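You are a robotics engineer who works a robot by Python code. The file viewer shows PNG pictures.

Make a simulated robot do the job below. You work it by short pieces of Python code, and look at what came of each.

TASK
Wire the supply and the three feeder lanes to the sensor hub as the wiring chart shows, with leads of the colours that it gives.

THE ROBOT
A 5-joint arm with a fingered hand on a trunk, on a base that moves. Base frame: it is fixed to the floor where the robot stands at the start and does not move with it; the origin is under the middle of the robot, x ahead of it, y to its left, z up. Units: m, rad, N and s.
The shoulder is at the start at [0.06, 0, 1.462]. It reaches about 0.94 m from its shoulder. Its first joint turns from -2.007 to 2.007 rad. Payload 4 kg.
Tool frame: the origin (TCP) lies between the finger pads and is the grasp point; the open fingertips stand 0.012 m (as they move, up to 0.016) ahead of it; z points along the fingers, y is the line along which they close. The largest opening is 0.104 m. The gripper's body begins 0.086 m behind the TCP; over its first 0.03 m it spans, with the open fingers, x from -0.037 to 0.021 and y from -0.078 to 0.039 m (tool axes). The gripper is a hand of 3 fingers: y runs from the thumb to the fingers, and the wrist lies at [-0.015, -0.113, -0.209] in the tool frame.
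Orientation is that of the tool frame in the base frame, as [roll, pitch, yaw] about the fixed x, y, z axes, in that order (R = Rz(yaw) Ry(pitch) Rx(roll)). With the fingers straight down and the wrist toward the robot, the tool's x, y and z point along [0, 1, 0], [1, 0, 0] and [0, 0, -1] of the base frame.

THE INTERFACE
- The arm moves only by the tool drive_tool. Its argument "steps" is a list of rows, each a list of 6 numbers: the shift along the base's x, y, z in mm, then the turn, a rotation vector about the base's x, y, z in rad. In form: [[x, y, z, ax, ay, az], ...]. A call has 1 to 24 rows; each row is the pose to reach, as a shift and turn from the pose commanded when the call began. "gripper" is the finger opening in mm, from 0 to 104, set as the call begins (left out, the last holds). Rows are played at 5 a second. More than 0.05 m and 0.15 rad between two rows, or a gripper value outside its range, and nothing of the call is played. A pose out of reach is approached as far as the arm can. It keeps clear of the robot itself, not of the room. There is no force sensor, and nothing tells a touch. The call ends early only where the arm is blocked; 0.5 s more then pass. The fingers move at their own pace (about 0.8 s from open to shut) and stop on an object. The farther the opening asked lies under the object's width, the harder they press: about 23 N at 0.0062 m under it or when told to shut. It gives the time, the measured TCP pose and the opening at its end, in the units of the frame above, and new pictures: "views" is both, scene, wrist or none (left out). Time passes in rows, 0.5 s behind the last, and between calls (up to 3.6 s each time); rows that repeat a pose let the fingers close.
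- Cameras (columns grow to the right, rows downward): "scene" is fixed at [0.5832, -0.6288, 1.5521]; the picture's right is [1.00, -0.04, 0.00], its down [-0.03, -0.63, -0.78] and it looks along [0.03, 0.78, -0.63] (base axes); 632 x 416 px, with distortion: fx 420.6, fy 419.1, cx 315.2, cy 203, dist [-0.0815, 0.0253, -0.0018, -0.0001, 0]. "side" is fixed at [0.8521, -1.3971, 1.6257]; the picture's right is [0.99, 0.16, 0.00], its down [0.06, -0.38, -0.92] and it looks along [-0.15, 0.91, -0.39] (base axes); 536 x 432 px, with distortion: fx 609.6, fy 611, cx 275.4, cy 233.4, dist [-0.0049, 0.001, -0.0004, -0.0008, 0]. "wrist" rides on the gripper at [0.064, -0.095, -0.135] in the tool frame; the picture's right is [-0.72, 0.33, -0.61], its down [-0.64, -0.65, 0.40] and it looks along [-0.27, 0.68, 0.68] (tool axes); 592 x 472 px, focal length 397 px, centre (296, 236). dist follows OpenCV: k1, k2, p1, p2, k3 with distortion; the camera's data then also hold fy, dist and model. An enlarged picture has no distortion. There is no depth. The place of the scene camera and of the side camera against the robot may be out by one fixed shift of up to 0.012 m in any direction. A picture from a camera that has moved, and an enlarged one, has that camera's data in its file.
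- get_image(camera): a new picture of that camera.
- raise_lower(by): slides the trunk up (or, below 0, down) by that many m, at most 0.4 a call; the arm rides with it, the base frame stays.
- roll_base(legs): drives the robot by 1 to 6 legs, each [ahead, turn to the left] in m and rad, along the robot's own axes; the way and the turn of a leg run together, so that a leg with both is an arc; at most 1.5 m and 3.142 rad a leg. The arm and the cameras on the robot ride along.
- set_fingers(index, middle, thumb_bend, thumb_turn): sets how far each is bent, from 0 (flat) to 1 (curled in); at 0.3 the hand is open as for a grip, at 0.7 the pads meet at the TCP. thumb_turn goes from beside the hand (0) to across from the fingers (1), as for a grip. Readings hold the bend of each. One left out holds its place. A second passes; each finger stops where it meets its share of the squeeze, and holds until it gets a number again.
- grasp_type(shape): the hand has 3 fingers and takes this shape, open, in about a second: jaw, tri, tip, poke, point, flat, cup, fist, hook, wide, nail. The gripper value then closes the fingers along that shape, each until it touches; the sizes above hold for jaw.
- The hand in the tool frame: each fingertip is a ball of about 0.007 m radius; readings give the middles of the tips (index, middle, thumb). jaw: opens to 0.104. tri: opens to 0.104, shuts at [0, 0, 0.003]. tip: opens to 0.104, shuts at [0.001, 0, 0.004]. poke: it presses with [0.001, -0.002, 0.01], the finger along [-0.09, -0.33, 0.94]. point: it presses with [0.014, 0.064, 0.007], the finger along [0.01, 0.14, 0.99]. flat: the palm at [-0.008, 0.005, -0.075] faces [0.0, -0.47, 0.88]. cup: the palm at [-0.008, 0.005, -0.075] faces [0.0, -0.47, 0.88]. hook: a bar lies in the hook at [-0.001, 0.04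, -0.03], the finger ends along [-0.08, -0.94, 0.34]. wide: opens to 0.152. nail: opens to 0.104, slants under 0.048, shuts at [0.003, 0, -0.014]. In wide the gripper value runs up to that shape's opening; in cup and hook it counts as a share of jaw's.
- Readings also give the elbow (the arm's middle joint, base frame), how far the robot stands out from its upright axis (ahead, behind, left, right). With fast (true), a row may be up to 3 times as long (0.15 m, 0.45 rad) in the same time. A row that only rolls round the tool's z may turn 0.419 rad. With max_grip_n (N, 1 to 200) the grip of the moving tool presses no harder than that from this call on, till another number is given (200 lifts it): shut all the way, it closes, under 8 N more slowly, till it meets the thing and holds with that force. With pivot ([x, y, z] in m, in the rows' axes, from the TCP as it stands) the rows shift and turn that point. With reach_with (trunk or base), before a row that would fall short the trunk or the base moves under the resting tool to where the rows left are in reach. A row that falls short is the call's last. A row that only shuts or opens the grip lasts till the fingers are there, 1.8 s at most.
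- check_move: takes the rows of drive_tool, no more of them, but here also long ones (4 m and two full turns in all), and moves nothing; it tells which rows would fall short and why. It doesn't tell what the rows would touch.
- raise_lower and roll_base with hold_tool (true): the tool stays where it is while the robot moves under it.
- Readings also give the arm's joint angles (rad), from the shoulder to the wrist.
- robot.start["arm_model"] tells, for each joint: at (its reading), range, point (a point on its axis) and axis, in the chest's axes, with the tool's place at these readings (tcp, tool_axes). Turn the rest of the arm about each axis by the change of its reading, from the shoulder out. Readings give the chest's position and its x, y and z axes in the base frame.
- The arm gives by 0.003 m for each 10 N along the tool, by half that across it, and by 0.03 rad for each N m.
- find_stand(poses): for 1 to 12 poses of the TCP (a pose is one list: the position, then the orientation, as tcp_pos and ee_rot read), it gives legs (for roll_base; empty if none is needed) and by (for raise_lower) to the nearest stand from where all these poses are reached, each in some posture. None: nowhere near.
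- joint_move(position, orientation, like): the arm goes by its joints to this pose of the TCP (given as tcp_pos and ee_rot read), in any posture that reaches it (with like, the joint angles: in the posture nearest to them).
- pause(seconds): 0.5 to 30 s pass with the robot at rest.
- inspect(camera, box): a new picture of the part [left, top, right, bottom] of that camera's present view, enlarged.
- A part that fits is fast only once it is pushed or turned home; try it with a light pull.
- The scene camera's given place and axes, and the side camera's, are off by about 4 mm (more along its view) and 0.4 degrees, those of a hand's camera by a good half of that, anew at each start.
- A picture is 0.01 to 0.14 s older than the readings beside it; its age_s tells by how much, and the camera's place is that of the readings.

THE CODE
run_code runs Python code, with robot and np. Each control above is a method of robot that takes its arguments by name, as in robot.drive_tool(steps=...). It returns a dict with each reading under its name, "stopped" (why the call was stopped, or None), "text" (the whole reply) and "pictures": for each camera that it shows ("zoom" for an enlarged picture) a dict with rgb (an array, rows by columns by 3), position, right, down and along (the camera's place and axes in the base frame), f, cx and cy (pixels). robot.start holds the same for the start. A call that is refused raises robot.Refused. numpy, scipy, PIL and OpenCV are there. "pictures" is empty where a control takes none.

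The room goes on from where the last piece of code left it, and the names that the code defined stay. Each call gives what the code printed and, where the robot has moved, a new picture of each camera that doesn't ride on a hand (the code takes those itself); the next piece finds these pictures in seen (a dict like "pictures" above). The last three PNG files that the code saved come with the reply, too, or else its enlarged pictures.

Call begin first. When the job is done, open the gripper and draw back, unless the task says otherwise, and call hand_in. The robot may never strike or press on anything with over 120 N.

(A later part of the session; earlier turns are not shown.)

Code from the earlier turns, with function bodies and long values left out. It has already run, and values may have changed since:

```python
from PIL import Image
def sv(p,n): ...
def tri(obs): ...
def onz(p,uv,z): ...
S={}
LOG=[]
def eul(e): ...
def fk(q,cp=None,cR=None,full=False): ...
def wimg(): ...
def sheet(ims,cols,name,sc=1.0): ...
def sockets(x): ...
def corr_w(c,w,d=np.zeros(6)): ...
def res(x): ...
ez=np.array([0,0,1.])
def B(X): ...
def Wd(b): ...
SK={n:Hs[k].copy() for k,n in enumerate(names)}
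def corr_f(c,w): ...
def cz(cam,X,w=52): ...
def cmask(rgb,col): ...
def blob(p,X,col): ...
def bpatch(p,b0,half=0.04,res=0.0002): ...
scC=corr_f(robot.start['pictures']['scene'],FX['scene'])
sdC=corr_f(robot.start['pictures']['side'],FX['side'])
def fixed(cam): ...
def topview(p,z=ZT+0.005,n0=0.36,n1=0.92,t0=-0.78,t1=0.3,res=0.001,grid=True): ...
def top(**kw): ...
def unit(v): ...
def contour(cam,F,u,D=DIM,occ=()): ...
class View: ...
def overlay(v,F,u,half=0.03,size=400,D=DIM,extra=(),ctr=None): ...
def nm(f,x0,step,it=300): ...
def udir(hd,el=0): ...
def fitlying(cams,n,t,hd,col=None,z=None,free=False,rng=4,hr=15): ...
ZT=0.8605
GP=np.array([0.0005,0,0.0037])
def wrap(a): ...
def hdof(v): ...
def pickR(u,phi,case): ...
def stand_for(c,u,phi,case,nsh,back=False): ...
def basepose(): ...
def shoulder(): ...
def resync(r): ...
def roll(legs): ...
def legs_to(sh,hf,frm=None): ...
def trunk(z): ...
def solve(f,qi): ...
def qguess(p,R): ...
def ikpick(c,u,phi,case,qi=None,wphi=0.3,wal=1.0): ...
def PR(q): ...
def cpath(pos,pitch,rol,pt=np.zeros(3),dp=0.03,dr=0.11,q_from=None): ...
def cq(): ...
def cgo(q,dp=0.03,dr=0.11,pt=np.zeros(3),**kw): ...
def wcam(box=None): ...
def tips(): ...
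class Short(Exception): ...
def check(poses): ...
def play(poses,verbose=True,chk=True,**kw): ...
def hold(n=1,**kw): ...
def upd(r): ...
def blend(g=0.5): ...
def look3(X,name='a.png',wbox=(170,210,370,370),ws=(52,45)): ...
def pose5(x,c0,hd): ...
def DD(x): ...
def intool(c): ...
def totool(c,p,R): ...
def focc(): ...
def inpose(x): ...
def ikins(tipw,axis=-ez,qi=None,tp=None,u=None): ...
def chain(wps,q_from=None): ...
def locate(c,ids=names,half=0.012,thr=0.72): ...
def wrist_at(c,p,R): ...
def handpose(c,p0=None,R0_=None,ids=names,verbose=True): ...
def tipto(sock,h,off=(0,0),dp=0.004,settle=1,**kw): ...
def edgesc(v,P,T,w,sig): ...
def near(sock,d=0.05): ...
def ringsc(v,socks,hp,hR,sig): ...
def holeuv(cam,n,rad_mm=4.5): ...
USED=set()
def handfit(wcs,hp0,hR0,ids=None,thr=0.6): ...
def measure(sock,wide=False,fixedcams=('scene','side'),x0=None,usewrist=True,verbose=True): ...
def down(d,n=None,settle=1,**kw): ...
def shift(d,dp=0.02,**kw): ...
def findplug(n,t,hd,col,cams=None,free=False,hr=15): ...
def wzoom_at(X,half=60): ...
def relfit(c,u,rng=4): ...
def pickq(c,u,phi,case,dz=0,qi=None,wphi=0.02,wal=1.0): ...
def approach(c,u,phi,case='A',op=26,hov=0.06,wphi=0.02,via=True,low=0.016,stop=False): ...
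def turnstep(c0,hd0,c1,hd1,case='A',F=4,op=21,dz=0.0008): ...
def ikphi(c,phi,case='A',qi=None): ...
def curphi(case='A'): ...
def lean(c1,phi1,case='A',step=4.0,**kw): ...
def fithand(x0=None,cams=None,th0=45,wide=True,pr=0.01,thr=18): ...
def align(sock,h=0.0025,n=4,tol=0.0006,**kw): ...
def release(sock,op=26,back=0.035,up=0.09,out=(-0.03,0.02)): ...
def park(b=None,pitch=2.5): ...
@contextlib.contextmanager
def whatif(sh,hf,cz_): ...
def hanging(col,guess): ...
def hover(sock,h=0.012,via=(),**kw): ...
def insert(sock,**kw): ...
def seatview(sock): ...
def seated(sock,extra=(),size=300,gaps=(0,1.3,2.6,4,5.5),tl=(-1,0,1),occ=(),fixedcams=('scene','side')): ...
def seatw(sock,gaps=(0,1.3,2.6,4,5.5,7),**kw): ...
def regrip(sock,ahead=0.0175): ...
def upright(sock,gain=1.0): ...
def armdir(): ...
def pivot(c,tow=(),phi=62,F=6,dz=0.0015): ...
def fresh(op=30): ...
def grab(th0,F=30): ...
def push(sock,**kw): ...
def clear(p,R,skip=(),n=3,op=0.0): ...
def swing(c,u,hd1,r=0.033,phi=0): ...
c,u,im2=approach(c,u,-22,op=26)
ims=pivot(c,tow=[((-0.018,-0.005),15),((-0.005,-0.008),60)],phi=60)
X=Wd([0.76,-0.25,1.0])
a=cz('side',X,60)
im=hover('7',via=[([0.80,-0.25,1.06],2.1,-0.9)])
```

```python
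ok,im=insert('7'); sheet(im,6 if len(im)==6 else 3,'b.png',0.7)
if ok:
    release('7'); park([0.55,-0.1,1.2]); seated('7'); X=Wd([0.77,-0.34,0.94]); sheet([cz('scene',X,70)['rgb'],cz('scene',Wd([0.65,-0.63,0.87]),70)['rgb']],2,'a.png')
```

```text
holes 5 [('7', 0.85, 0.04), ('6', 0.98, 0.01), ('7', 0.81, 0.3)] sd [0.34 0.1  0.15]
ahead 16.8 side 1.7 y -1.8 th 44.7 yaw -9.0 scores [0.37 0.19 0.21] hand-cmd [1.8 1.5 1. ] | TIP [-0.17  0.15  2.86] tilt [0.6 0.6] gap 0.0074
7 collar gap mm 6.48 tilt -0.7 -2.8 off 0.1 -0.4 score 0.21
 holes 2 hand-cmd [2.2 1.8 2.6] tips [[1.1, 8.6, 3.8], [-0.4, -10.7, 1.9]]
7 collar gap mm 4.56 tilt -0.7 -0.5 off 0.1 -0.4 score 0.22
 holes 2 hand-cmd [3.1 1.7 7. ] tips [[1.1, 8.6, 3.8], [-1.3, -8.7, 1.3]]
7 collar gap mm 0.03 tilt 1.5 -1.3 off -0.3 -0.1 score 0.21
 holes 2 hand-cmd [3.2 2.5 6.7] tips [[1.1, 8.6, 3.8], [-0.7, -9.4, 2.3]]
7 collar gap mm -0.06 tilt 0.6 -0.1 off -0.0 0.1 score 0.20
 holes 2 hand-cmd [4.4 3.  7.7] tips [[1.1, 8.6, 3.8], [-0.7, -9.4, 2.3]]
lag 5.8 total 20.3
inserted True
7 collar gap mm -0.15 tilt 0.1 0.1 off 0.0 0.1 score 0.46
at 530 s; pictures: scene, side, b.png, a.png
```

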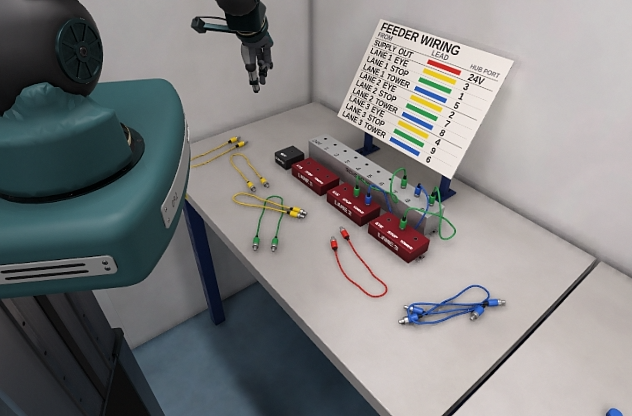

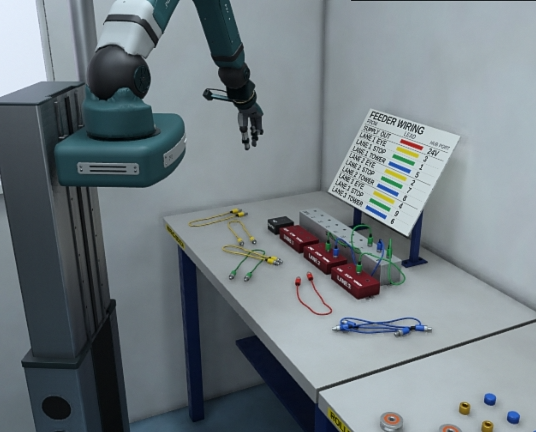

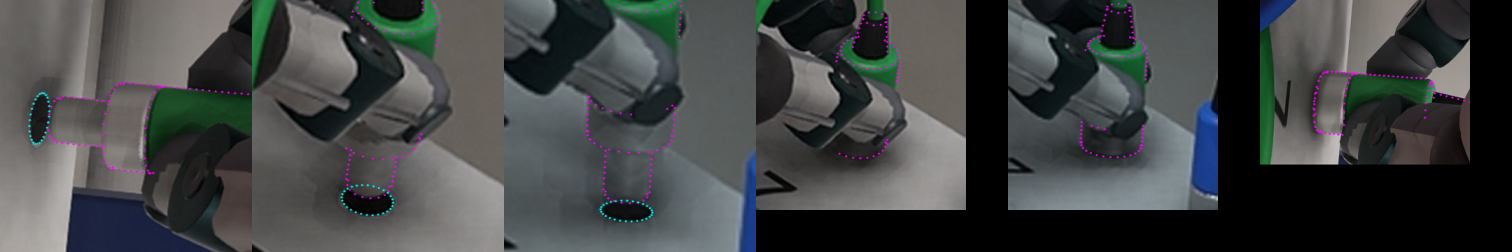

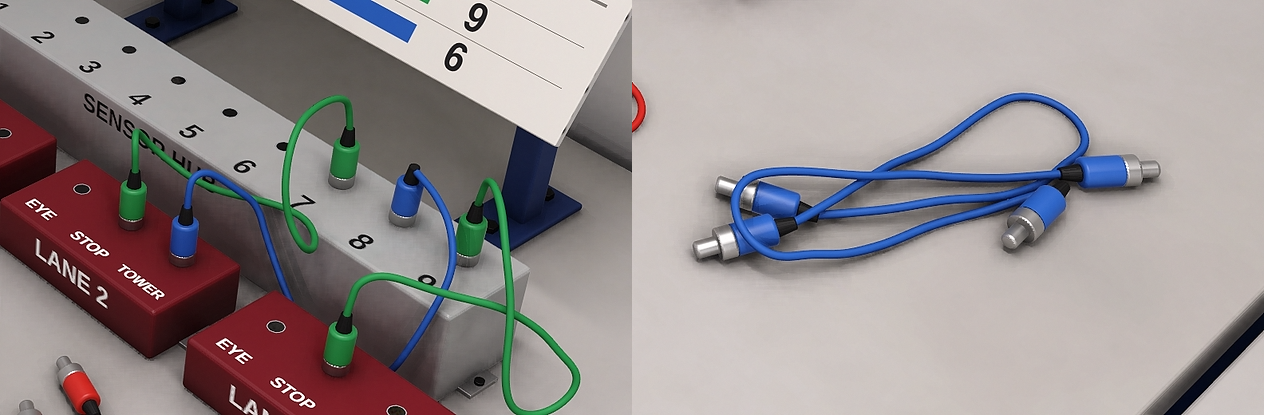

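```python
def insR(psi,th,yaw=0):
    t_=np.radians(th); beta=np.degrees(np.arctan2(0.6018,0.7987*np.sin(t_))); h=udir(psi-beta); z=np.sin(t_)*h-np.cos(t_)*ez; x_=-np.cos(t_)*h-np.sin(t_)*ez
    return np.c_[x_,np.cross(z,x_),z]
def scan(sock,ths=(33,42,52),psis=(-40,-30,-20,-10,0,15,30,40,50),ahead=0.0165):
    for th in ths:
        print(sock,th,[(ps,clear(SK[sock]+[0,0,ahead]-insR(ps,th)@GP,insR(ps,th),skip=[sock],n=1,op=0.003)[0]) for ps in psis])
scan('3T')
c,u,im=findplug(0.73,-0.667,-35,'b'); sheet(im,2,'a.png',0.7)
```

```text
3T 33 [(-40, (6, 'ipip', 'hub')), (-30, (8, 'ipip', 'hub')), (-20, (10, 'itip', 'lane')), (-10, (10, 'itip', 'lane')), (0, (10, 'itip', 'lane')), (15, (0, 'ipip', '3S')), (30, (-7, 'ipip', '3S')), (40, (-5, 'ipip', '3S')), (50, (1, 'idip', '3S'))]
3T 42 [(-40, (5, 'ipip', 'hub')), (-30, (9, 'ipip', 'hub')), (-20, (10, 'itip', 'lane')), (-10, (9, 'imid', '3S')), (0, (4, 'ipip', '3S')), (15, (-8, 'ipip', '3S')), (30, (-6, 'ipip', '3S')), (40, (1, 'idip', '3S')), (50, (3, 'idip', '3S'))]
3T 52 [(-40, (5, 'ipip', 'hub')), (-30, (10, 'itip', 'lane')), (-20, (7, 'imid', '3S')), (-10, (3, 'ipip', '3S')), (0, (-3, 'ipip', '3S')), (15, (-9, 'ipip', '3S')), (30, (-1, 'ipip', '3S')), (40, (2, 'idip', '3S')), (50, (6, 'idip', '3S'))]
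plug centre [ 0.7265 -0.6648  0.868 ] hd -34.4 el 0.0 score 0.52
at 530 s; pictures: a.png
```

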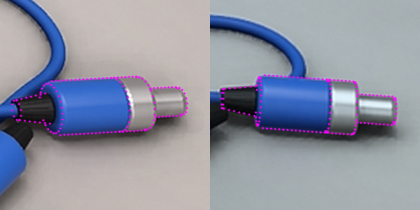

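```python
S['bias']=np.array([0,0,0.001]); play(chain([([0.62,-0.55,1.12],2.6,0)]),verbose=False)
c1=swing(c,u,28); shift(Wd([-0.02,-0.03,0.08]),verbose=False); fresh()
w=wzoom_at(c1,110); park([0.55,-0.35,1.2]); z=cz('scene',c1,52); sheet([z['rgb'],w['rgb']],2,'a.png',0.8); print(B(c1))
```

```text
[ 0.7276 -0.6446  0.868 ]
at 551 s; pictures: scene, side, a.png
```

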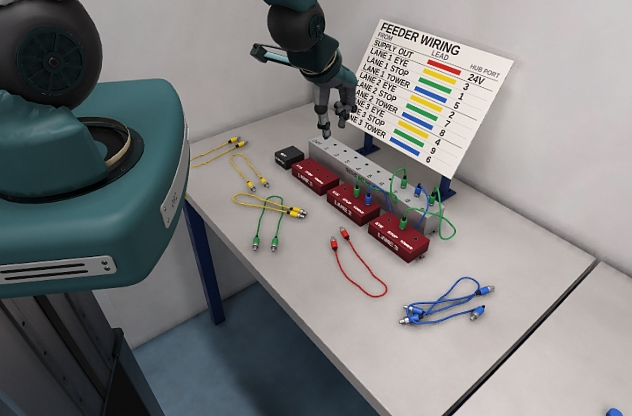

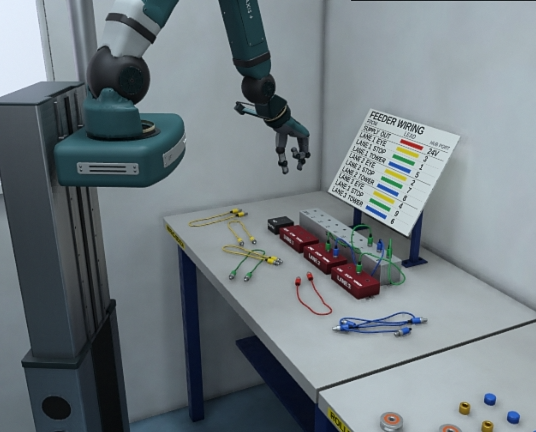

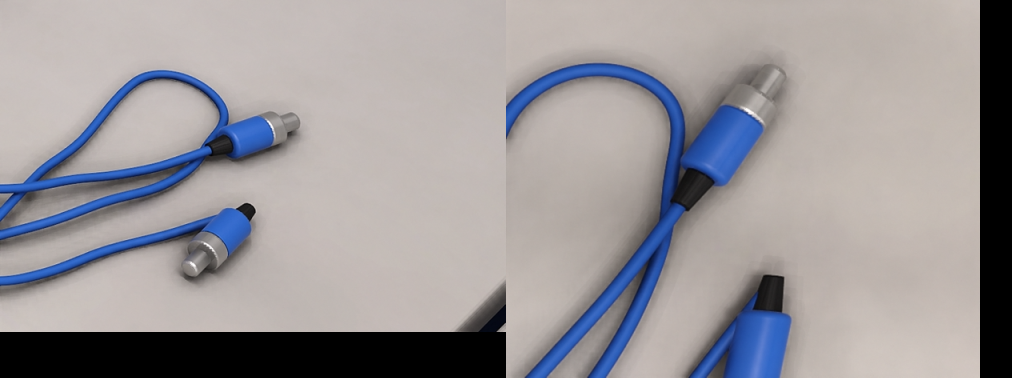

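```python
def poke(path,zb=0.0095,up=0.06,pitch=2.6,rol=0):
    upd(robot.grasp_type(shape='poke')); pt=np.array(tips()[0]); pts=[Wd([a,b,ZT+zb-S['bias'][2]]) for a,b in path]
    play(cpath(pts[0]+[0,0,up],pitch,rol,pt=pt),verbose=False); blend(); play(cpath(pts[0]+[0,0,0.018],pitch,rol,pt=pt,dp=0.015),verbose=False); blend()
    for p in pts: play(cpath(p,pitch,rol,pt=pt,dp=0.007),verbose=False)
    play(cpath(pts[-1]+[0,0,up]-0.003*unit(pts[-1]-pts[-2]),pitch,rol,pt=pt,dp=0.02),verbose=False)
c,u,im=findplug(0.732,-0.637,-15,'b'); b=B(c)
poke([(b[0]+0.0,b[1]-0.026),(b[0]+0.007,b[1]+0.02),(b[0]+0.003,b[1]+0.062)])
park([0.55,-0.35,1.2]); z=cz('scene',Wd([0.68,-0.57,0.87]),62); sv(z,'a.png'); Image.fromarray(topview(z,n0=0.53,n1=0.82,t0=-0.72,t1=-0.45,res=0.0007)).save('b.png')
```

```text
plug centre [ 0.7387 -0.6344  0.868 ] hd -17.0 el 0.0 score 0.53
at 566 s; pictures: scene, side, a.png, b.png
```

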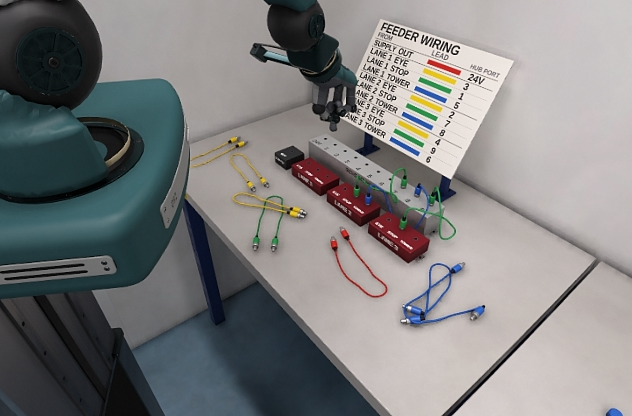

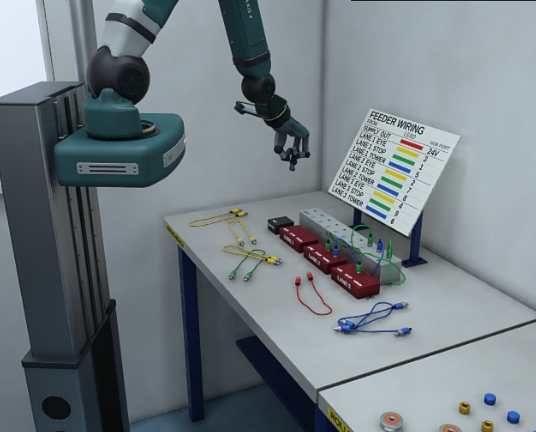

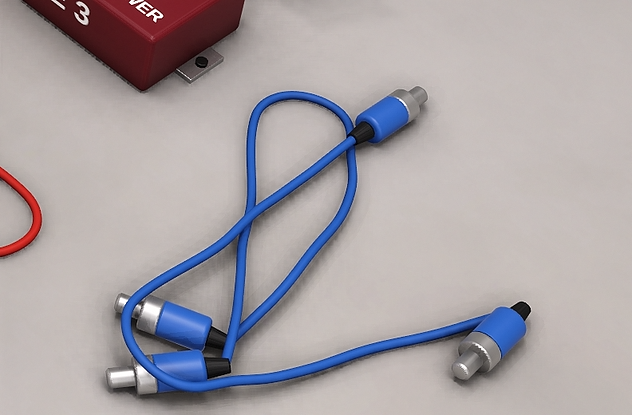

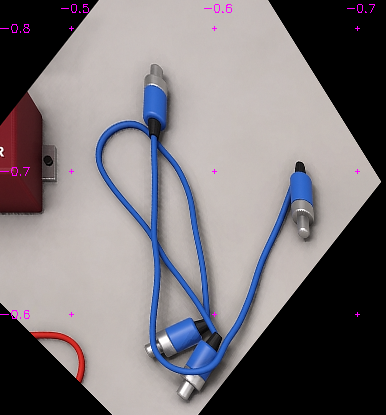

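```python
c,u,im=findplug(0.747,-0.558,-2,'b'); uh=udir(hdof(u)+5); R=pickR(uh,52,'A'); print(clear(c-R@GP,R,op=0.007))
sh=stand_for(c,uh,52,'A',0.19)
play(chain([([0.55,-0.45,1.27],2.5,0)]),verbose=False); trunk(1.38)
roll(legs_to([0.12,-0.16],-45)); roll(legs_to(sh,-40)); S['bias']=np.array([0,0,0.001]); fresh()
def approach(c,u,phi,case='A',op=26,hov=0.06,wphi=0.02,via=True,low=0.016,stop=False,fix=False):
    def pq(c,u,dz,q):
        if fix: q=ikphi(c+[0,0,dz-S['bias'][2]],phi,case,pickq(c,u,phi,case,dz)[0] if q is None and False else (ikpick(c+[0,0,dz],u,phi,case,wphi=0.02)[0] if q is None else q)); R=fk(q)[1]; return q,dict(mis=round(float(np.degrees(np.arcsin(R[:,1]@u))),1))
        return pickq(c,u,phi,case,dz,qi=q,wphi=wphi)
    q,info=pq(c,u,hov,None); print(info)
    if via:
        p,R=fk(q); play(cpath(np.r_[p[:2],max(min(S['pc'][2],p[2]+0.12),p[2]+0.05)],*PR(q)),gripper=op,verbose=False); blend()
    cgo(q,gripper=op,verbose=False); blend(0.6)
    q,info=pq(c,u,low,q); cgo(q,dp=0.015,verbose=False); blend(0.3)
    c2,u2,sc_,im=relfit(c,u)
    if sc_>0.2: c,u=c2,u2
    if stop: return c,u,im
    q,info=pq(c,u,0.0,q); cgo(q,dp=0.005,verbose=False); print(info,'gap',S['gap'],'z err %.1f'%((S['p']-S['pc'])[2]*1000))
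    return c,u,im
c,u,im2=approach(c,u,50,op=26,fix=True); c2,u2,sc_,im3=relfit(c,u); sheet([im2,im3],2,'a.png',0.7)
```

```text
plug centre [ 0.7452 -0.5576  0.868 ] hd -2.3 el 0.0 score 0.55
[(37, 'tmcp', 'lane'), (82, 'cam', '3S'), (91, 'tip_', 'hub')]
armdir -41.0 wrist [ 0.5627 -0.4526  0.9868] L 0.494 shoulder [ 0.19   -0.1287]
base [ 0.0781 -0.1242] hd -45.7 shoulder [ 0.1204 -0.1641  1.3786]
base [ 0.1441 -0.0874] hd -39.3 shoulder [ 0.1888 -0.124   1.38  ]
{'mis': 5.6}
 wrist sees offset [ 0.6 -1.3  0.4] score 0.43
{'mis': 5.2} gap 0.0262 z err 3.0
 wrist sees offset [0.3 1.7 0.8] score 0.65
at 595 s; pictures: scene, side, a.png
```

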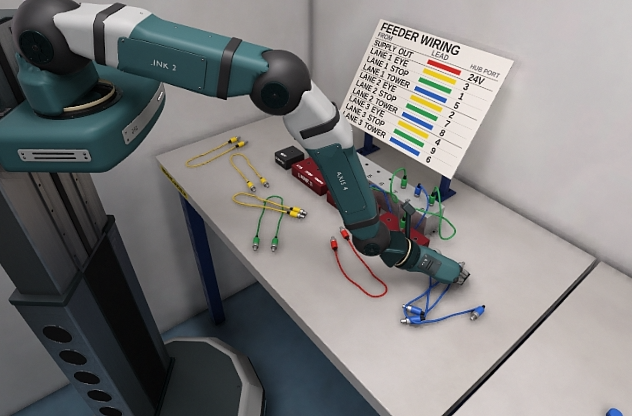

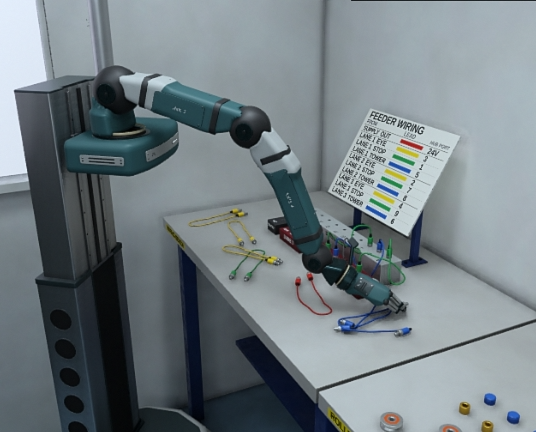

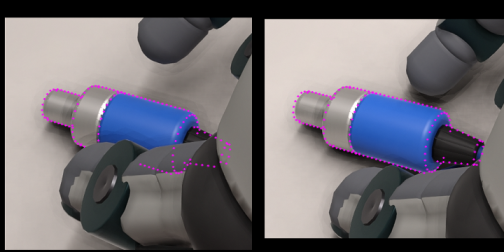

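```python
cB,uB=c.copy(),u.copy(); shift([0,0,0.03],dp=0.01,verbose=False); shift(Wd([-0.03,0,0.10]),verbose=False); blend()
play(chain([([0.55,-0.62,1.1],2.6,0)]),verbose=False); blend(); park([0.5,-0.1,1.15])
z=cz('scene',Wd([0.56,-0.44,0.87]),75); Image.fromarray(topview(z,z=ZT+0.002,n0=0.4,n1=0.68,t0=-0.65,t1=-0.28,res=0.0008)).save('a.png')
```

```text
Traceback (most recent call last):
  File "code90", line 2, in <module>
    play(chain([([0.55,-0.62,1.1],2.6,0)]),verbose=False); blend(); park([0.5,-0.1,1.15])
                                                                    ~~~~^^^^^^^^^^^^^^^^^
  File "code49", line 7, in park
    q,ok=ikq(Wd(b),pitch,0); assert ok; cgo(q,verbose=False); blend(); S['bias']=S.get('bias',np.zeros(3))*0.5
                                    ^^
AssertionError
at 601 s; pictures: scene, side
```

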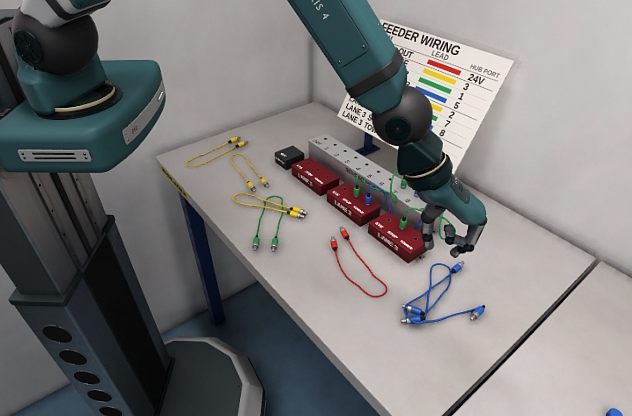

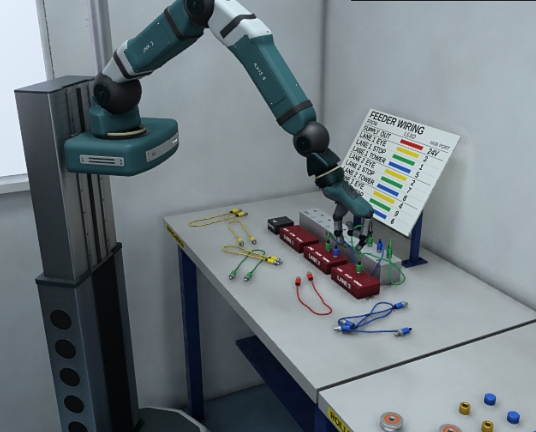

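```python
z=cz('scene',Wd([0.56,-0.44,0.87]),75); Image.fromarray(topview(z,z=ZT+0.002,n0=0.4,n1=0.68,t0=-0.65,t1=-0.28,res=0.0008)).save('a.png')
print([B(onz(scC,uv,ZT+0.002)) for uv in [(375,296),(386,289),(364,291),(376,288)]])
```

```text
[array([ 0.5522, -0.4956,  0.8625]), array([ 0.5841, -0.4966,  0.8625]), array([ 0.5433, -0.4712,  0.8625]), array([ 0.5692, -0.4812,  0.8625])]
at 601 s; pictures: a.png
```

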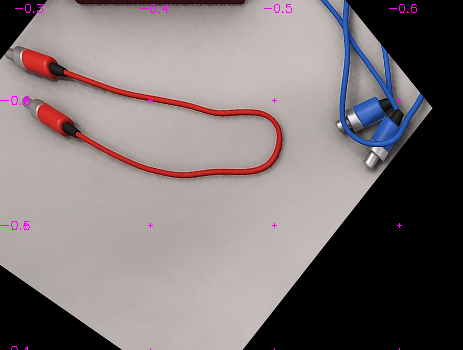

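```python
S['bias']=np.array([0,0,0.0015])
poke([(0.567,-0.478),(0.555,-0.50),(0.50,-0.545),(0.46,-0.60),(0.44,-0.66)],zb=0.007)
play(chain([([0.62,-0.60,1.05],2.6,0)]),verbose=False); blend(); fresh()
```

```text
at 621 s; pictures: scene, side
```

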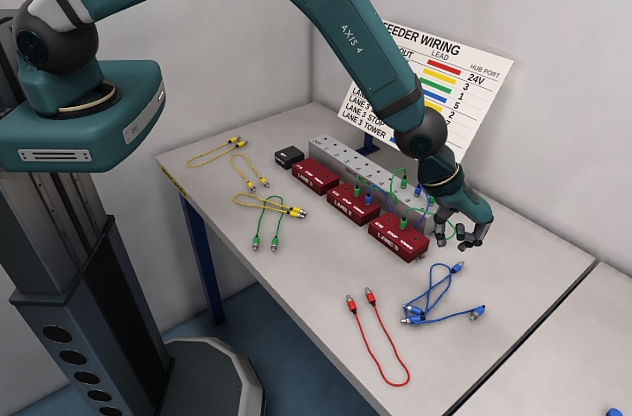

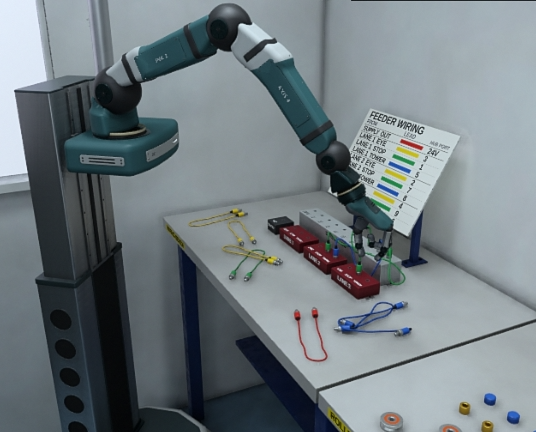

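```python
S['bias']=np.array([0,0,0.0015]); c,u,im=findplug(0.745,-0.5576,-2,'b')
c,u,im2=approach(c,u,50,op=26,fix=True); ims=grab(40)
pi_,ro_=PR(cq())
play(chain([([0.735,-0.56,0.92],pi_,ro_,0.015),([0.66,-0.59,1.0],2.15,0.2),([0.63,-0.61,1.10],2.2,-0.7),([0.66,-0.62,1.26],2.3,-0.85,0.015)]))
ims+=fithand(S['hx'],thr=9); sheet(ims+[cz('scene',Wd([0.66,-0.62,0.9]),70)['rgb'][40:370]],3,'a.png',0.8)
```

```text
plug centre [ 0.746  -0.5568  0.868 ] hd 4.3 el 0.0 score 0.53
{'mis': -0.9}
 wrist sees offset [ 1.1 -1.8  0.4] score 0.43
{'mis': -1.3} gap 0.0243 z err 2.2
grip gap 0.0074 [[1.3, 10.1, 4.6], [1.2, -11.9, 3.4]] [0.67, 0.95, 0.67, 1.0]
in hand: ahead 13.9 side 0.1 y -1.2 theta 38.0 yaw -0.8 score 0.39 gap 0.0074
t 636.5 pB [ 0.6613 -0.6202  1.2613] err mm [ 1.3 -0.2  1.3] rot [ 0.003  0.002 -0.   ] q [ 0.103  0.628  1.604  0.07  -0.846] gap 0.0086 cz 1.3811
in hand: ahead 14.8 side -0.3 y -1.2 theta 40.2 yaw 0.9 score 0.33 gap 0.0086
at 640 s; pictures: scene, side, a.png
```

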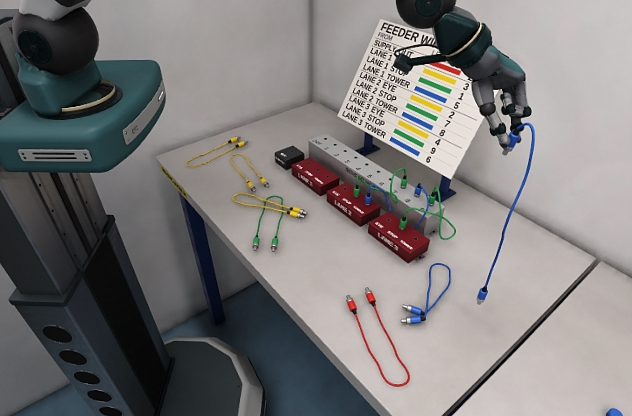

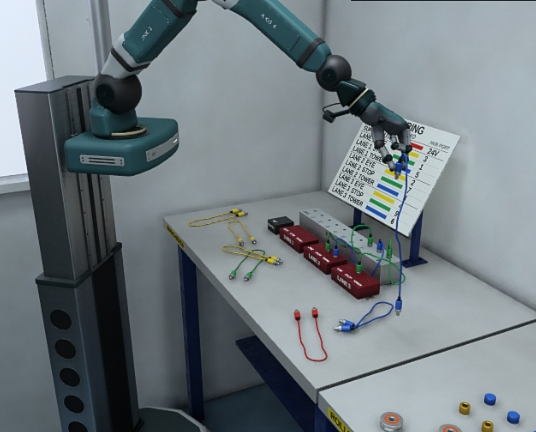

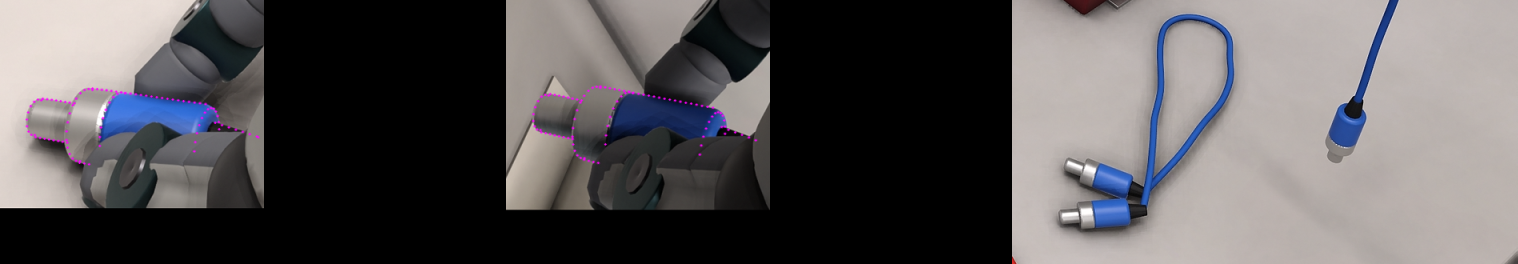

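```python
X,e=tri([(scC,(483,294)),(sdC,(399,304))]); print(B(X-S['pc']),e); hz=X[2]-0.029-ZT; print(hz); z0=1.26-hz
play(chain([([0.58,-0.50,1.26],2.5,-0.85,0.02),([0.57,-0.29,1.26],2.65,-0.85,0.015)]),verbose=False); hold(6)
play(chain([([0.57,-0.29,z0-0.003],2.65,-0.85,0.008),([0.56,-0.33,z0-0.035],2.7,-0.85,0.01),([0.575,-0.46,1.08],2.5,-0.85,0.02)]),verbose=False)
im=hover('3T',via=[([0.67,-0.49,1.03],2.15,-0.85)]); sheet(im,3,'a.png',0.8); sheet([cz('scene',Wd([0.66,-0.42,0.9]),80)['rgb'],wcam()['rgb']],2,'b.png',0.8)
```

```text
[-0.0009 -0.0449 -0.3111] [0.39, 0.39]
0.05937857510201505
in hand: ahead 14.8 side -1.4 y -1.4 theta 44.3 yaw 1.9 score 0.41 gap 0.007
 holes 3 [('3T', 0.71, 0.1), ('3T', 0.81, 0.07)] sd [0.34 0.15 0.25]
ahead 14.7 side -1.1 y -1.1 th 45.0 yaw -3.9 scores [0.42 0.44 0.45] hand-cmd [1.6 1.9 1.3] | TIP [-1.55  1.24 12.61] tilt [-5.7 -0.7] gap 0.0081
at 655 s; pictures: scene, side, a.png, b.png
```

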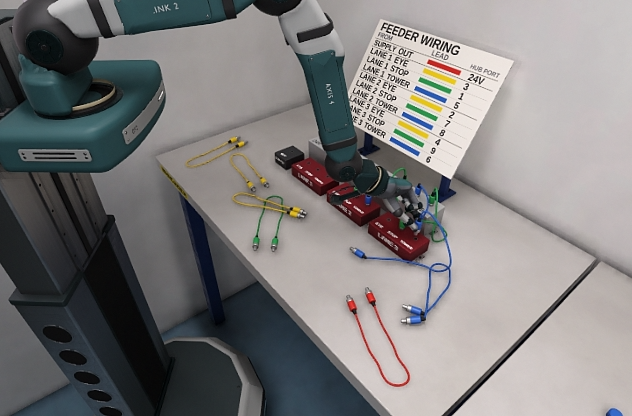

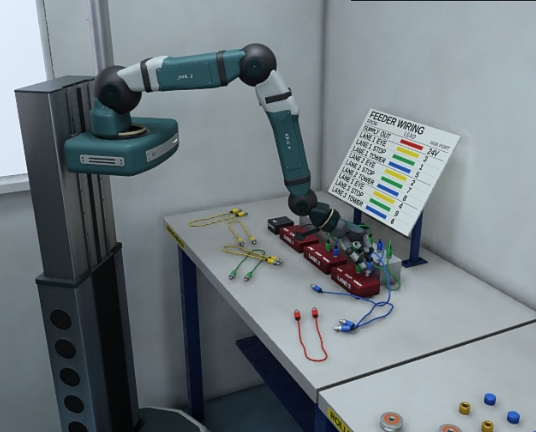

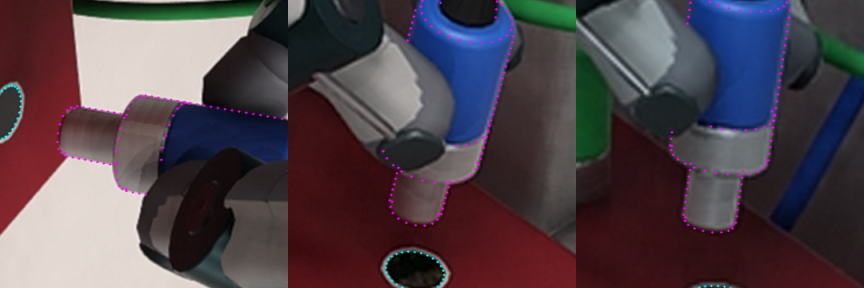

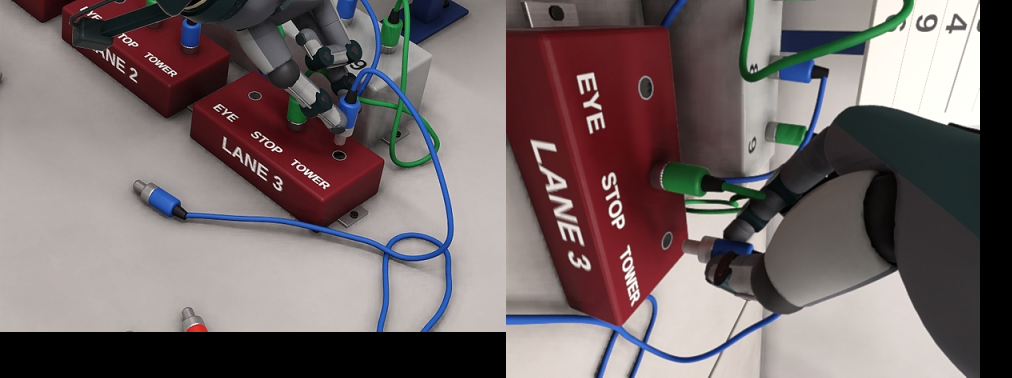

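```python
ok,im=insert('3T'); sheet(im,6 if len(im)==6 else 3,'b.png',0.7)
if ok:
    hold(2,gripper=26); USED.add('3T'); zt=S['Rc'][:,2]; shift(-0.02*zt+[0,0,0.02],dp=0.012,verbose=False); shift(Wd([-0.05,0.0,0.09]),verbose=False)
    park([0.62,-0.15,1.22]); seated('3T'); seated('3S'); Image.fromarray(top(n0=0.4,t0=-0.75,t1=-0.05)).save('a.png')
```

```text
holes 3 [('3T', 0.69, 0.1), ('3T', 0.73, 0.09)] sd [0.31 0.16 0.2 ]
ahead 14.8 side -0.7 y -1.2 th 44.6 yaw -3.5 scores [0.4  0.4  0.41] hand-cmd [2.7 1.4 1.7] | TIP [ 1.24 -1.    3.33] tilt [ 0.4 -0.4] gap 0.007
 holes 1 [] sd [1.36 0.38 0.86]
ahead 14.9 side -0.1 y -1.1 th 44.6 yaw -5.8 scores [0.4  0.4  0.39] hand-cmd [2.3 1.2 1.2] | TIP [-1.44  0.24  1.91] tilt [-2.2 -0.4] gap 0.0077
 holes 2 [('3T', 0.62, 0.04)] sd [0.3  0.17 0.2 ]
ahead 15.4 side -0.3 y -1.4 th 44.1 yaw -5.4 scores [0.4  0.41 0.4 ] hand-cmd [1.8 1.9 1.9] | TIP [-0.33 -0.84  2.95] tilt [ 0.4 -0.6] gap 0.0049
 holes 1 [] sd [1.33 0.38 0.82]
ahead 15.3 side -0.6 y -1.3 th 43.9 yaw -6.1 scores [0.4  0.41 0.4 ] hand-cmd [2.  1.1 1.5] | TIP [-0.09 -1.05  2.04] tilt [-0.7 -0.3] gap 0.0052
inserted False
at 659 s; pictures: scene, side, b.png
```

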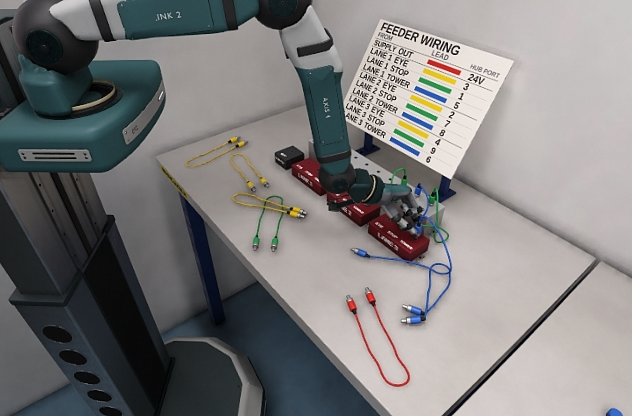

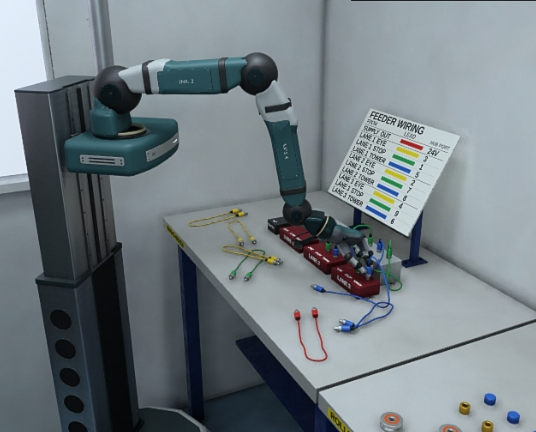

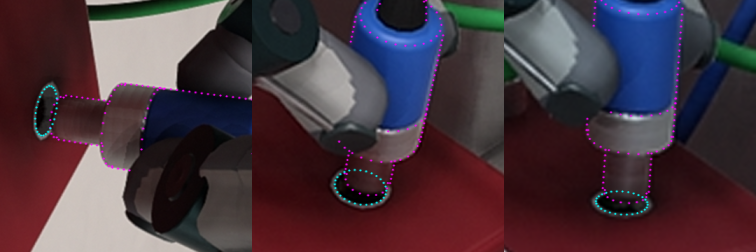

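```python
print(tips()[[0,2]].ravel())
ok,im=insert('3T'); sheet(im,6 if len(im)==6 else 3,'b.png',0.7)
if ok:
    hold(2,gripper=26); USED.add('3T'); zt=S['Rc'][:,2]; shift(-0.02*zt+[0,0,0.02],dp=0.012,verbose=False); shift(Wd([-0.05,0.0,0.09]),verbose=False)
    park([0.62,-0.15,1.22]); seated('3T'); seated('3S'); Image.fromarray(top(n0=0.4,t0=-0.75,t1=-0.05)).save('a.png')
```

```text
[ 0.0005  0.0106  0.0047  0.0001 -0.0114  0.0031]
 holes 2 [('3T', 0.68, 0.01)] sd [0.29 0.17 0.19]
ahead 15.3 side -0.7 y -1.2 th 44.2 yaw -6.3 scores [0.41 0.41 0.4 ] hand-cmd [2.4 2.  2.1] | TIP [0.29 1.11 3.04] tilt [-0.2  0.6] gap 0.0052
 holes 1 [] sd [1.31 0.39 0.79]
ahead 15.1 side -0.4 y -1.5 th 44.2 yaw -6.2 scores [0.39 0.41 0.39] hand-cmd [1.9 1.6 1.9] | TIP [-0.7  -0.17  2.42] tilt [ 0.2 -0.1] gap 0.0053
 holes 1 [] sd [1.27 0.38 0.78]
ahead 15.2 side -0.5 y -1.4 th 44.2 yaw -6.2 scores [0.4  0.41 0.41] hand-cmd [2.2 2.  1.9] | TIP [0.41 0.23 2.47] tilt [ 0.1 -0. ] gap 0.0053
3T collar gap mm 3.32 tilt -5.4 -6.6 off -0.1 0.0 score 0.10
 holes 1 hand-cmd [1.4 1.4 1.6] tips [[0.9, 6.3, 4.5], [-3.1, -6.2, 3.3]]
3T collar gap mm 0.29 tilt -4.5 11.3 off 0.1 0.3 score 0.08
 holes 1 hand-cmd [3.4 2.9 4. ] tips [[3.8, -7.7, -0.2], [-7.2, 5.6, -0.6]]
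3T collar gap mm 0.50 tilt -8.7 15.6 off -0.1 0.7 score 0.10
 holes 1 hand-cmd [4.5 2.2 4.9] tips [[3.8, -9.1, -0.9], [-7.2, 5.6, -0.6]]
lag 2.6 total 16.3
inserted True
3T collar gap mm 1.20 tilt -5.6 -4.9 off 0.0 0.1 score 0.08
3S collar gap mm 1.58 tilt 2.5 -1.7 off -0.1 0.2 score 0.40
at 684 s; pictures: scene, side, b.png, a.png
```

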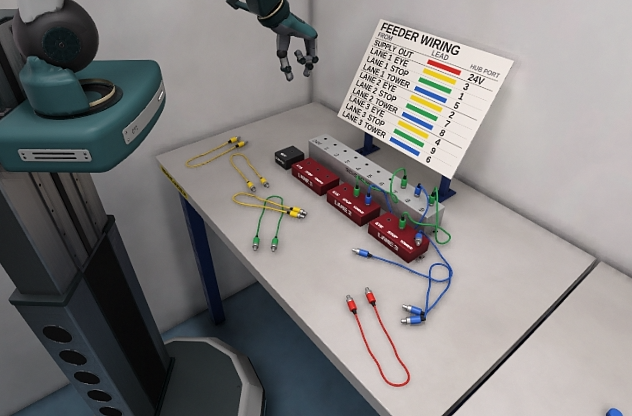

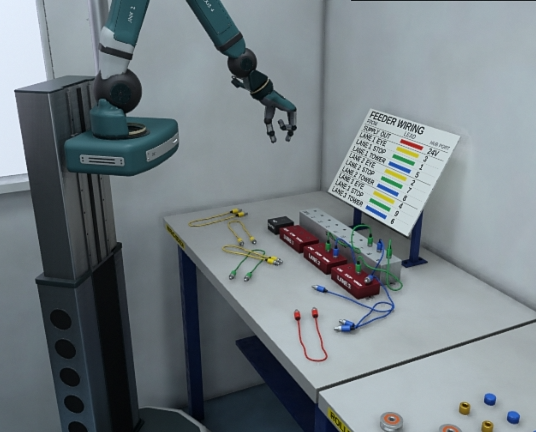

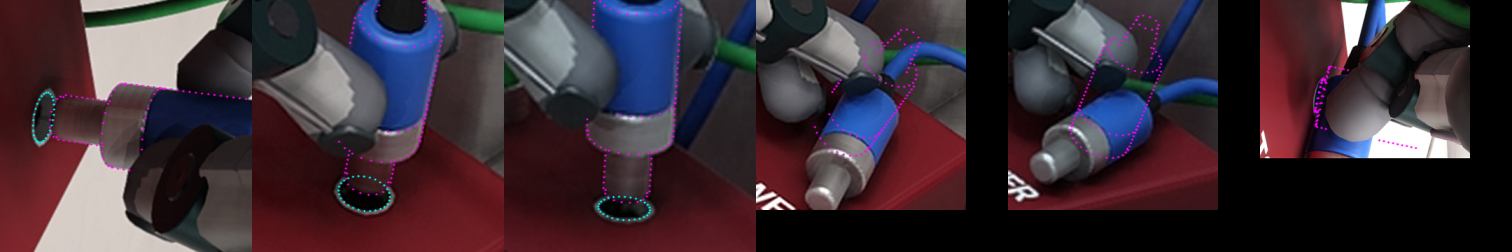

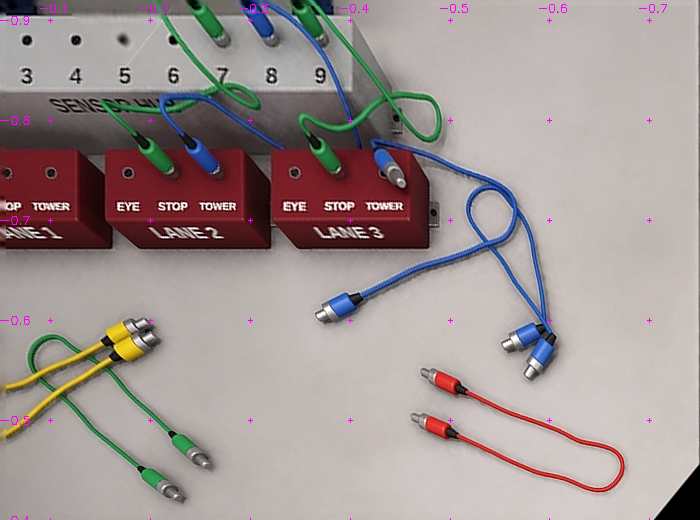

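```python
USED.discard('3T')
for l in LOG[-22:-4]:
    p=np.array(l['tcp_pos'])+Wd([0.002,0.001,0.001]); R=eul(l['ee_rot']); f=np.array(l['fingertips'])*1000
    print(l['time_s'],np.round(B(p-SK['3T'])*1000,1),l['finger_gap'],f[0],f[2],l['bend'],clear(p,R,n=3))
X=SK['3T']+Wd([0,0.02,0.015]); sheet([cz('scene',X,52)['rgb'],cz('side',X,45)['rgb']],2,'a.png')
```

```text
653.7 [ 4.5  2.  80.2] 0.007 [ 1.1 12.5  3.6] [  3.8 -11.4   2.8] [0.66, 1.0, 0.67, 1.0] [(50, 'itip', '3S'), (52, 'itip', 'hub'), (54, 'ipip', '9')]
654.8 [ 2.3  3.8 41.9] 0.0062 [ 1.1 12.5  3.6] [  1.6 -11.5   2.8] [0.65, 1.0, 0.67, 1.0] [(23, 'ipip', 'hub'), (26, 'idip', '3S'), (32, 'itip', 'lane')]
655.2 [ 2.2  4.  42.1] 0.0081 [ 1.4 10.7  3.9] [  1.6 -11.5   2.8] [0.66, 1.0, 0.67, 1.0] [(23, 'ipip', 'hub'), (26, 'idip', '3S'), (32, 'itip', 'lane')]
656.3 [ 2.5  2.5 32.3] 0.007 [ 1.4 10.7  3.9] [  0.1 -11.4   3.1] [0.65, 1.0, 0.67, 1.0] [(18, 'ipip', 'hub'), (22, 'ttip', 'lane'), (24, 'mdip', '3S')]
657.1 [-0.4  2.5 32. ] 0.0077 [ 1.4 10.7  3.9] [  0.1 -11.4   3.1] [0.66, 1.0, 0.67, 1.0] [(19, 'ipip', 'hub'), (22, 'ttip', 'lane'), (24, 'idip', '3S')]
658.2 [ 0.3  4.2 33.2] 0.0049 [-0.3 10.8  4.9] [  0.1 -11.4   3.1] [0.65, 1.0, 0.67, 1.0] [(21, 'ipip', 'hub'), (23, 'ttip', 'lane'), (24, 'idip', '3S')]
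658.9 [ 1.9  3.6 32.5] 0.0052 [ 0.5 10.6  4.7] [  0.1 -11.4   3.1] [0.65, 1.0, 0.67, 1.0] [(20, 'ipip', 'hub'), (22, 'ttip', 'lane'), (24, 'mdip', '3S')]
659.5 [ 0.7  5.2 33.2] 0.0052 [ 0.5 10.6  4.7] [  0.1 -11.4   3.1] [0.65, 1.0, 0.67, 1.0] [(22, 'ipip', 'hub'), (23, 'ttip', 'lane'), (24, 'idip', '3S')]
660.4 [ 0.5  3.6 32.9] 0.0053 [ 0.5 10.6  4.7] [  0.1 -11.4   3.1] [0.65, 1.0, 0.67, 1.0] [(21, 'ipip', 'hub'), (22, 'ttip', 'lane'), (25, 'mdip', '3S')]
661.1 [ 0.9  3.7 32.9] 0.0053 [ 0.5 10.6  4.7] [  0.1 -11.4   3.1] [0.65, 1.0, 0.67, 1.0] [(21, 'ipip', 'hub'), (22, 'ttip', 'lane'), (25, 'mdip', '3S')]
662.7 [ 0.1  4.3 21.8] 0.0 [0.9 6.3 4.5] [-3.1 -6.2  3.3] [0.67, 0.94, 0.7, 1.0] [(11, 'ttip', 'lane'), (14, 'ipip', 'hub'), (16, 'mdip', '3S')]
665.9 [-0.5  1.2 23.2] 0.0 [ 3.8 -7.7 -0.2] [-7.2  5.6 -0.6] [0.74, 0.99, 0.7, 1.0] [(13, 'ttip', 'lane'), (15, 'ipip', 'hub'), (20, 'mdip', '3S')]
667.3 [-0.8  2.8 17.8] 0.0 [ 3.8 -7.7 -0.2] [-7.2  5.6 -0.6] [0.74, 0.99, 0.7, 1.0] [(7, 'ttip', 'lane'), (12, 'ipip', 'hub'), (15, 'mdip', '3S')]
667.6 [-0.6  3.3 17.7] 0.0 [ 3.8 -7.7 -0.2] [-7.2  5.6 -0.6] [0.74, 0.99, 0.7, 1.0] [(7, 'ttip', 'lane'), (12, 'ipip', 'hub'), (15, 'mdip', '3S')]
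670.8 [-0.8  5.1 17.7] 0.0 [ 4.3 -7.7 -1.4] [-7.2  5.6 -0.6] [0.74, 0.99, 0.7, 1.0] [(7, 'ttip', 'lane'), (12, 'ipip', 'hub'), (14, 'mdip', '3S')]
671.6 [-1.4  6.2 16.8] 0.0 [ 3.8 -9.1 -0.9] [-7.2  5.6 -0.6] [0.74, 0.99, 0.7, 1.0] [(6, 'ttip', 'lane'), (12, 'mdip', '3S'), (13, 'ipip', 'hub')]
672.0 [-1.2  6.6 16.7] 0.0 [ 3.8 -9.1 -0.9] [-7.2  5.6 -0.6] [0.74, 0.99, 0.7, 1.0] [(6, 'ttip', 'lane'), (12, 'mdip', '3S'), (12, 'ipip', 'hub')]
675.2 [ 0.3  8.5 17.6] 0.0 [ 3.8 -9.1 -0.9] [-7.2  5.6 -0.6] [0.74, 0.99, 0.7, 1.0] [(7, 'ttip', 'lane'), (11, 'mdip', '3S'), (11, 'ipip', 'hub')]
at 684 s; pictures: a.png
```

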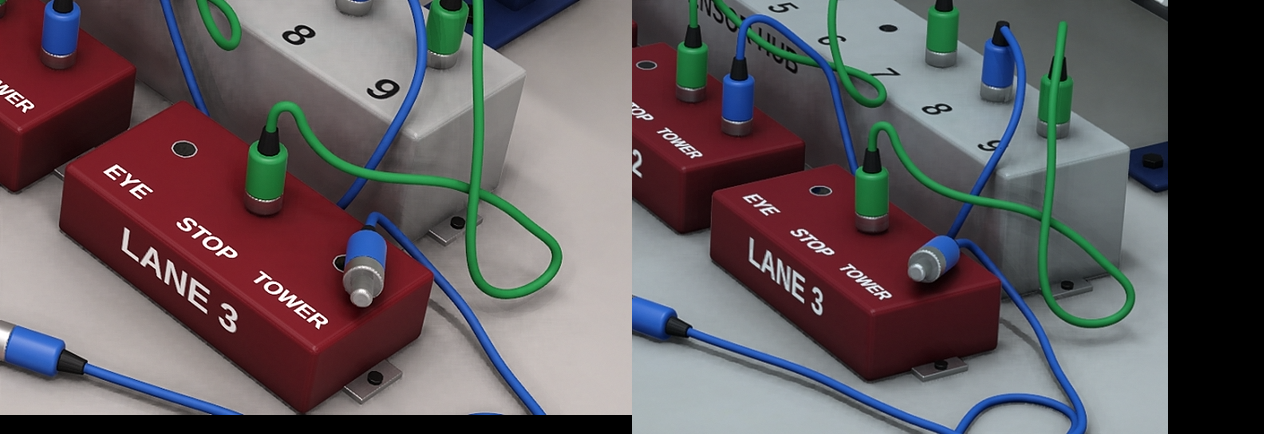

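```python
for g in (13,11,10,9,7,5):
    fresh(26); r=hold(4,gripper=g); t_=tips(); a=(r['finger_gap'],np.round(t_[[0,2]]*1000,1).tolist()); r=hold(8); t_=tips(); print(g,a,r['finger_gap'],np.round(t_[[0,2]]*1000,1).tolist())
fresh()
c,u,im=findplug(0.612,-0.387,112,'b')
with whatif([0.15,-0.31],-40,1.44):
    q,info=ikpick(c,u,-20,'A',wphi=0.02); print(info,clear(*fk(q),op=0.007))
```

```text
13 (0.0135, [[-0.7, 12.9, 4.5], [-0.2, -14.4, 3.0]]) 0.0138 [[-0.7, 12.9, 4.5], [-0.2, -14.4, 3.0]]
11 (0.0083, [[1.6, 11.7, 3.8], [-0.4, -14.5, 3.3]]) 0.0083 [[1.6, 11.7, 3.8], [-0.4, -14.5, 3.3]]
10 (0.0091, [[0.7, 11.3, 4.0], [0.3, -13.1, 3.0]]) 0.0091 [[0.7, 11.3, 4.0], [0.3, -13.1, 3.0]]
9 (0.0091, [[0.6, 11.0, 3.3], [0.1, -12.9, 3.1]]) 0.0097 [[0.6, 11.0, 3.3], [0.1, -12.9, 3.1]]
7 (0.0046, [[0.9, 9.8, 4.6], [0.7, -12.3, 2.8]]) 0.0046 [[0.9, 9.8, 4.6], [0.7, -12.3, 2.8]]
5 (0.0051, [[1.1, 9.8, 3.3], [0.6, -10.4, 3.5]]) 0.0052 [[1.1, 9.8, 3.3], [0.6, -10.4, 3.5]]
plug centre [ 0.6166 -0.392   0.868 ] hd 115.9 el 0.0 score 0.57
{'poserr': 0.0, 'hderr': -0.0, 'alpha': -0.0, 'phi': -30.6} [(19, 'ipip', 'lane'), (42, 'ipip', 'lane'), (71, 'mpip', '3S')]
at 725 s; pictures: scene, side, 1335_zoom.png, 1336_zoom.png
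```

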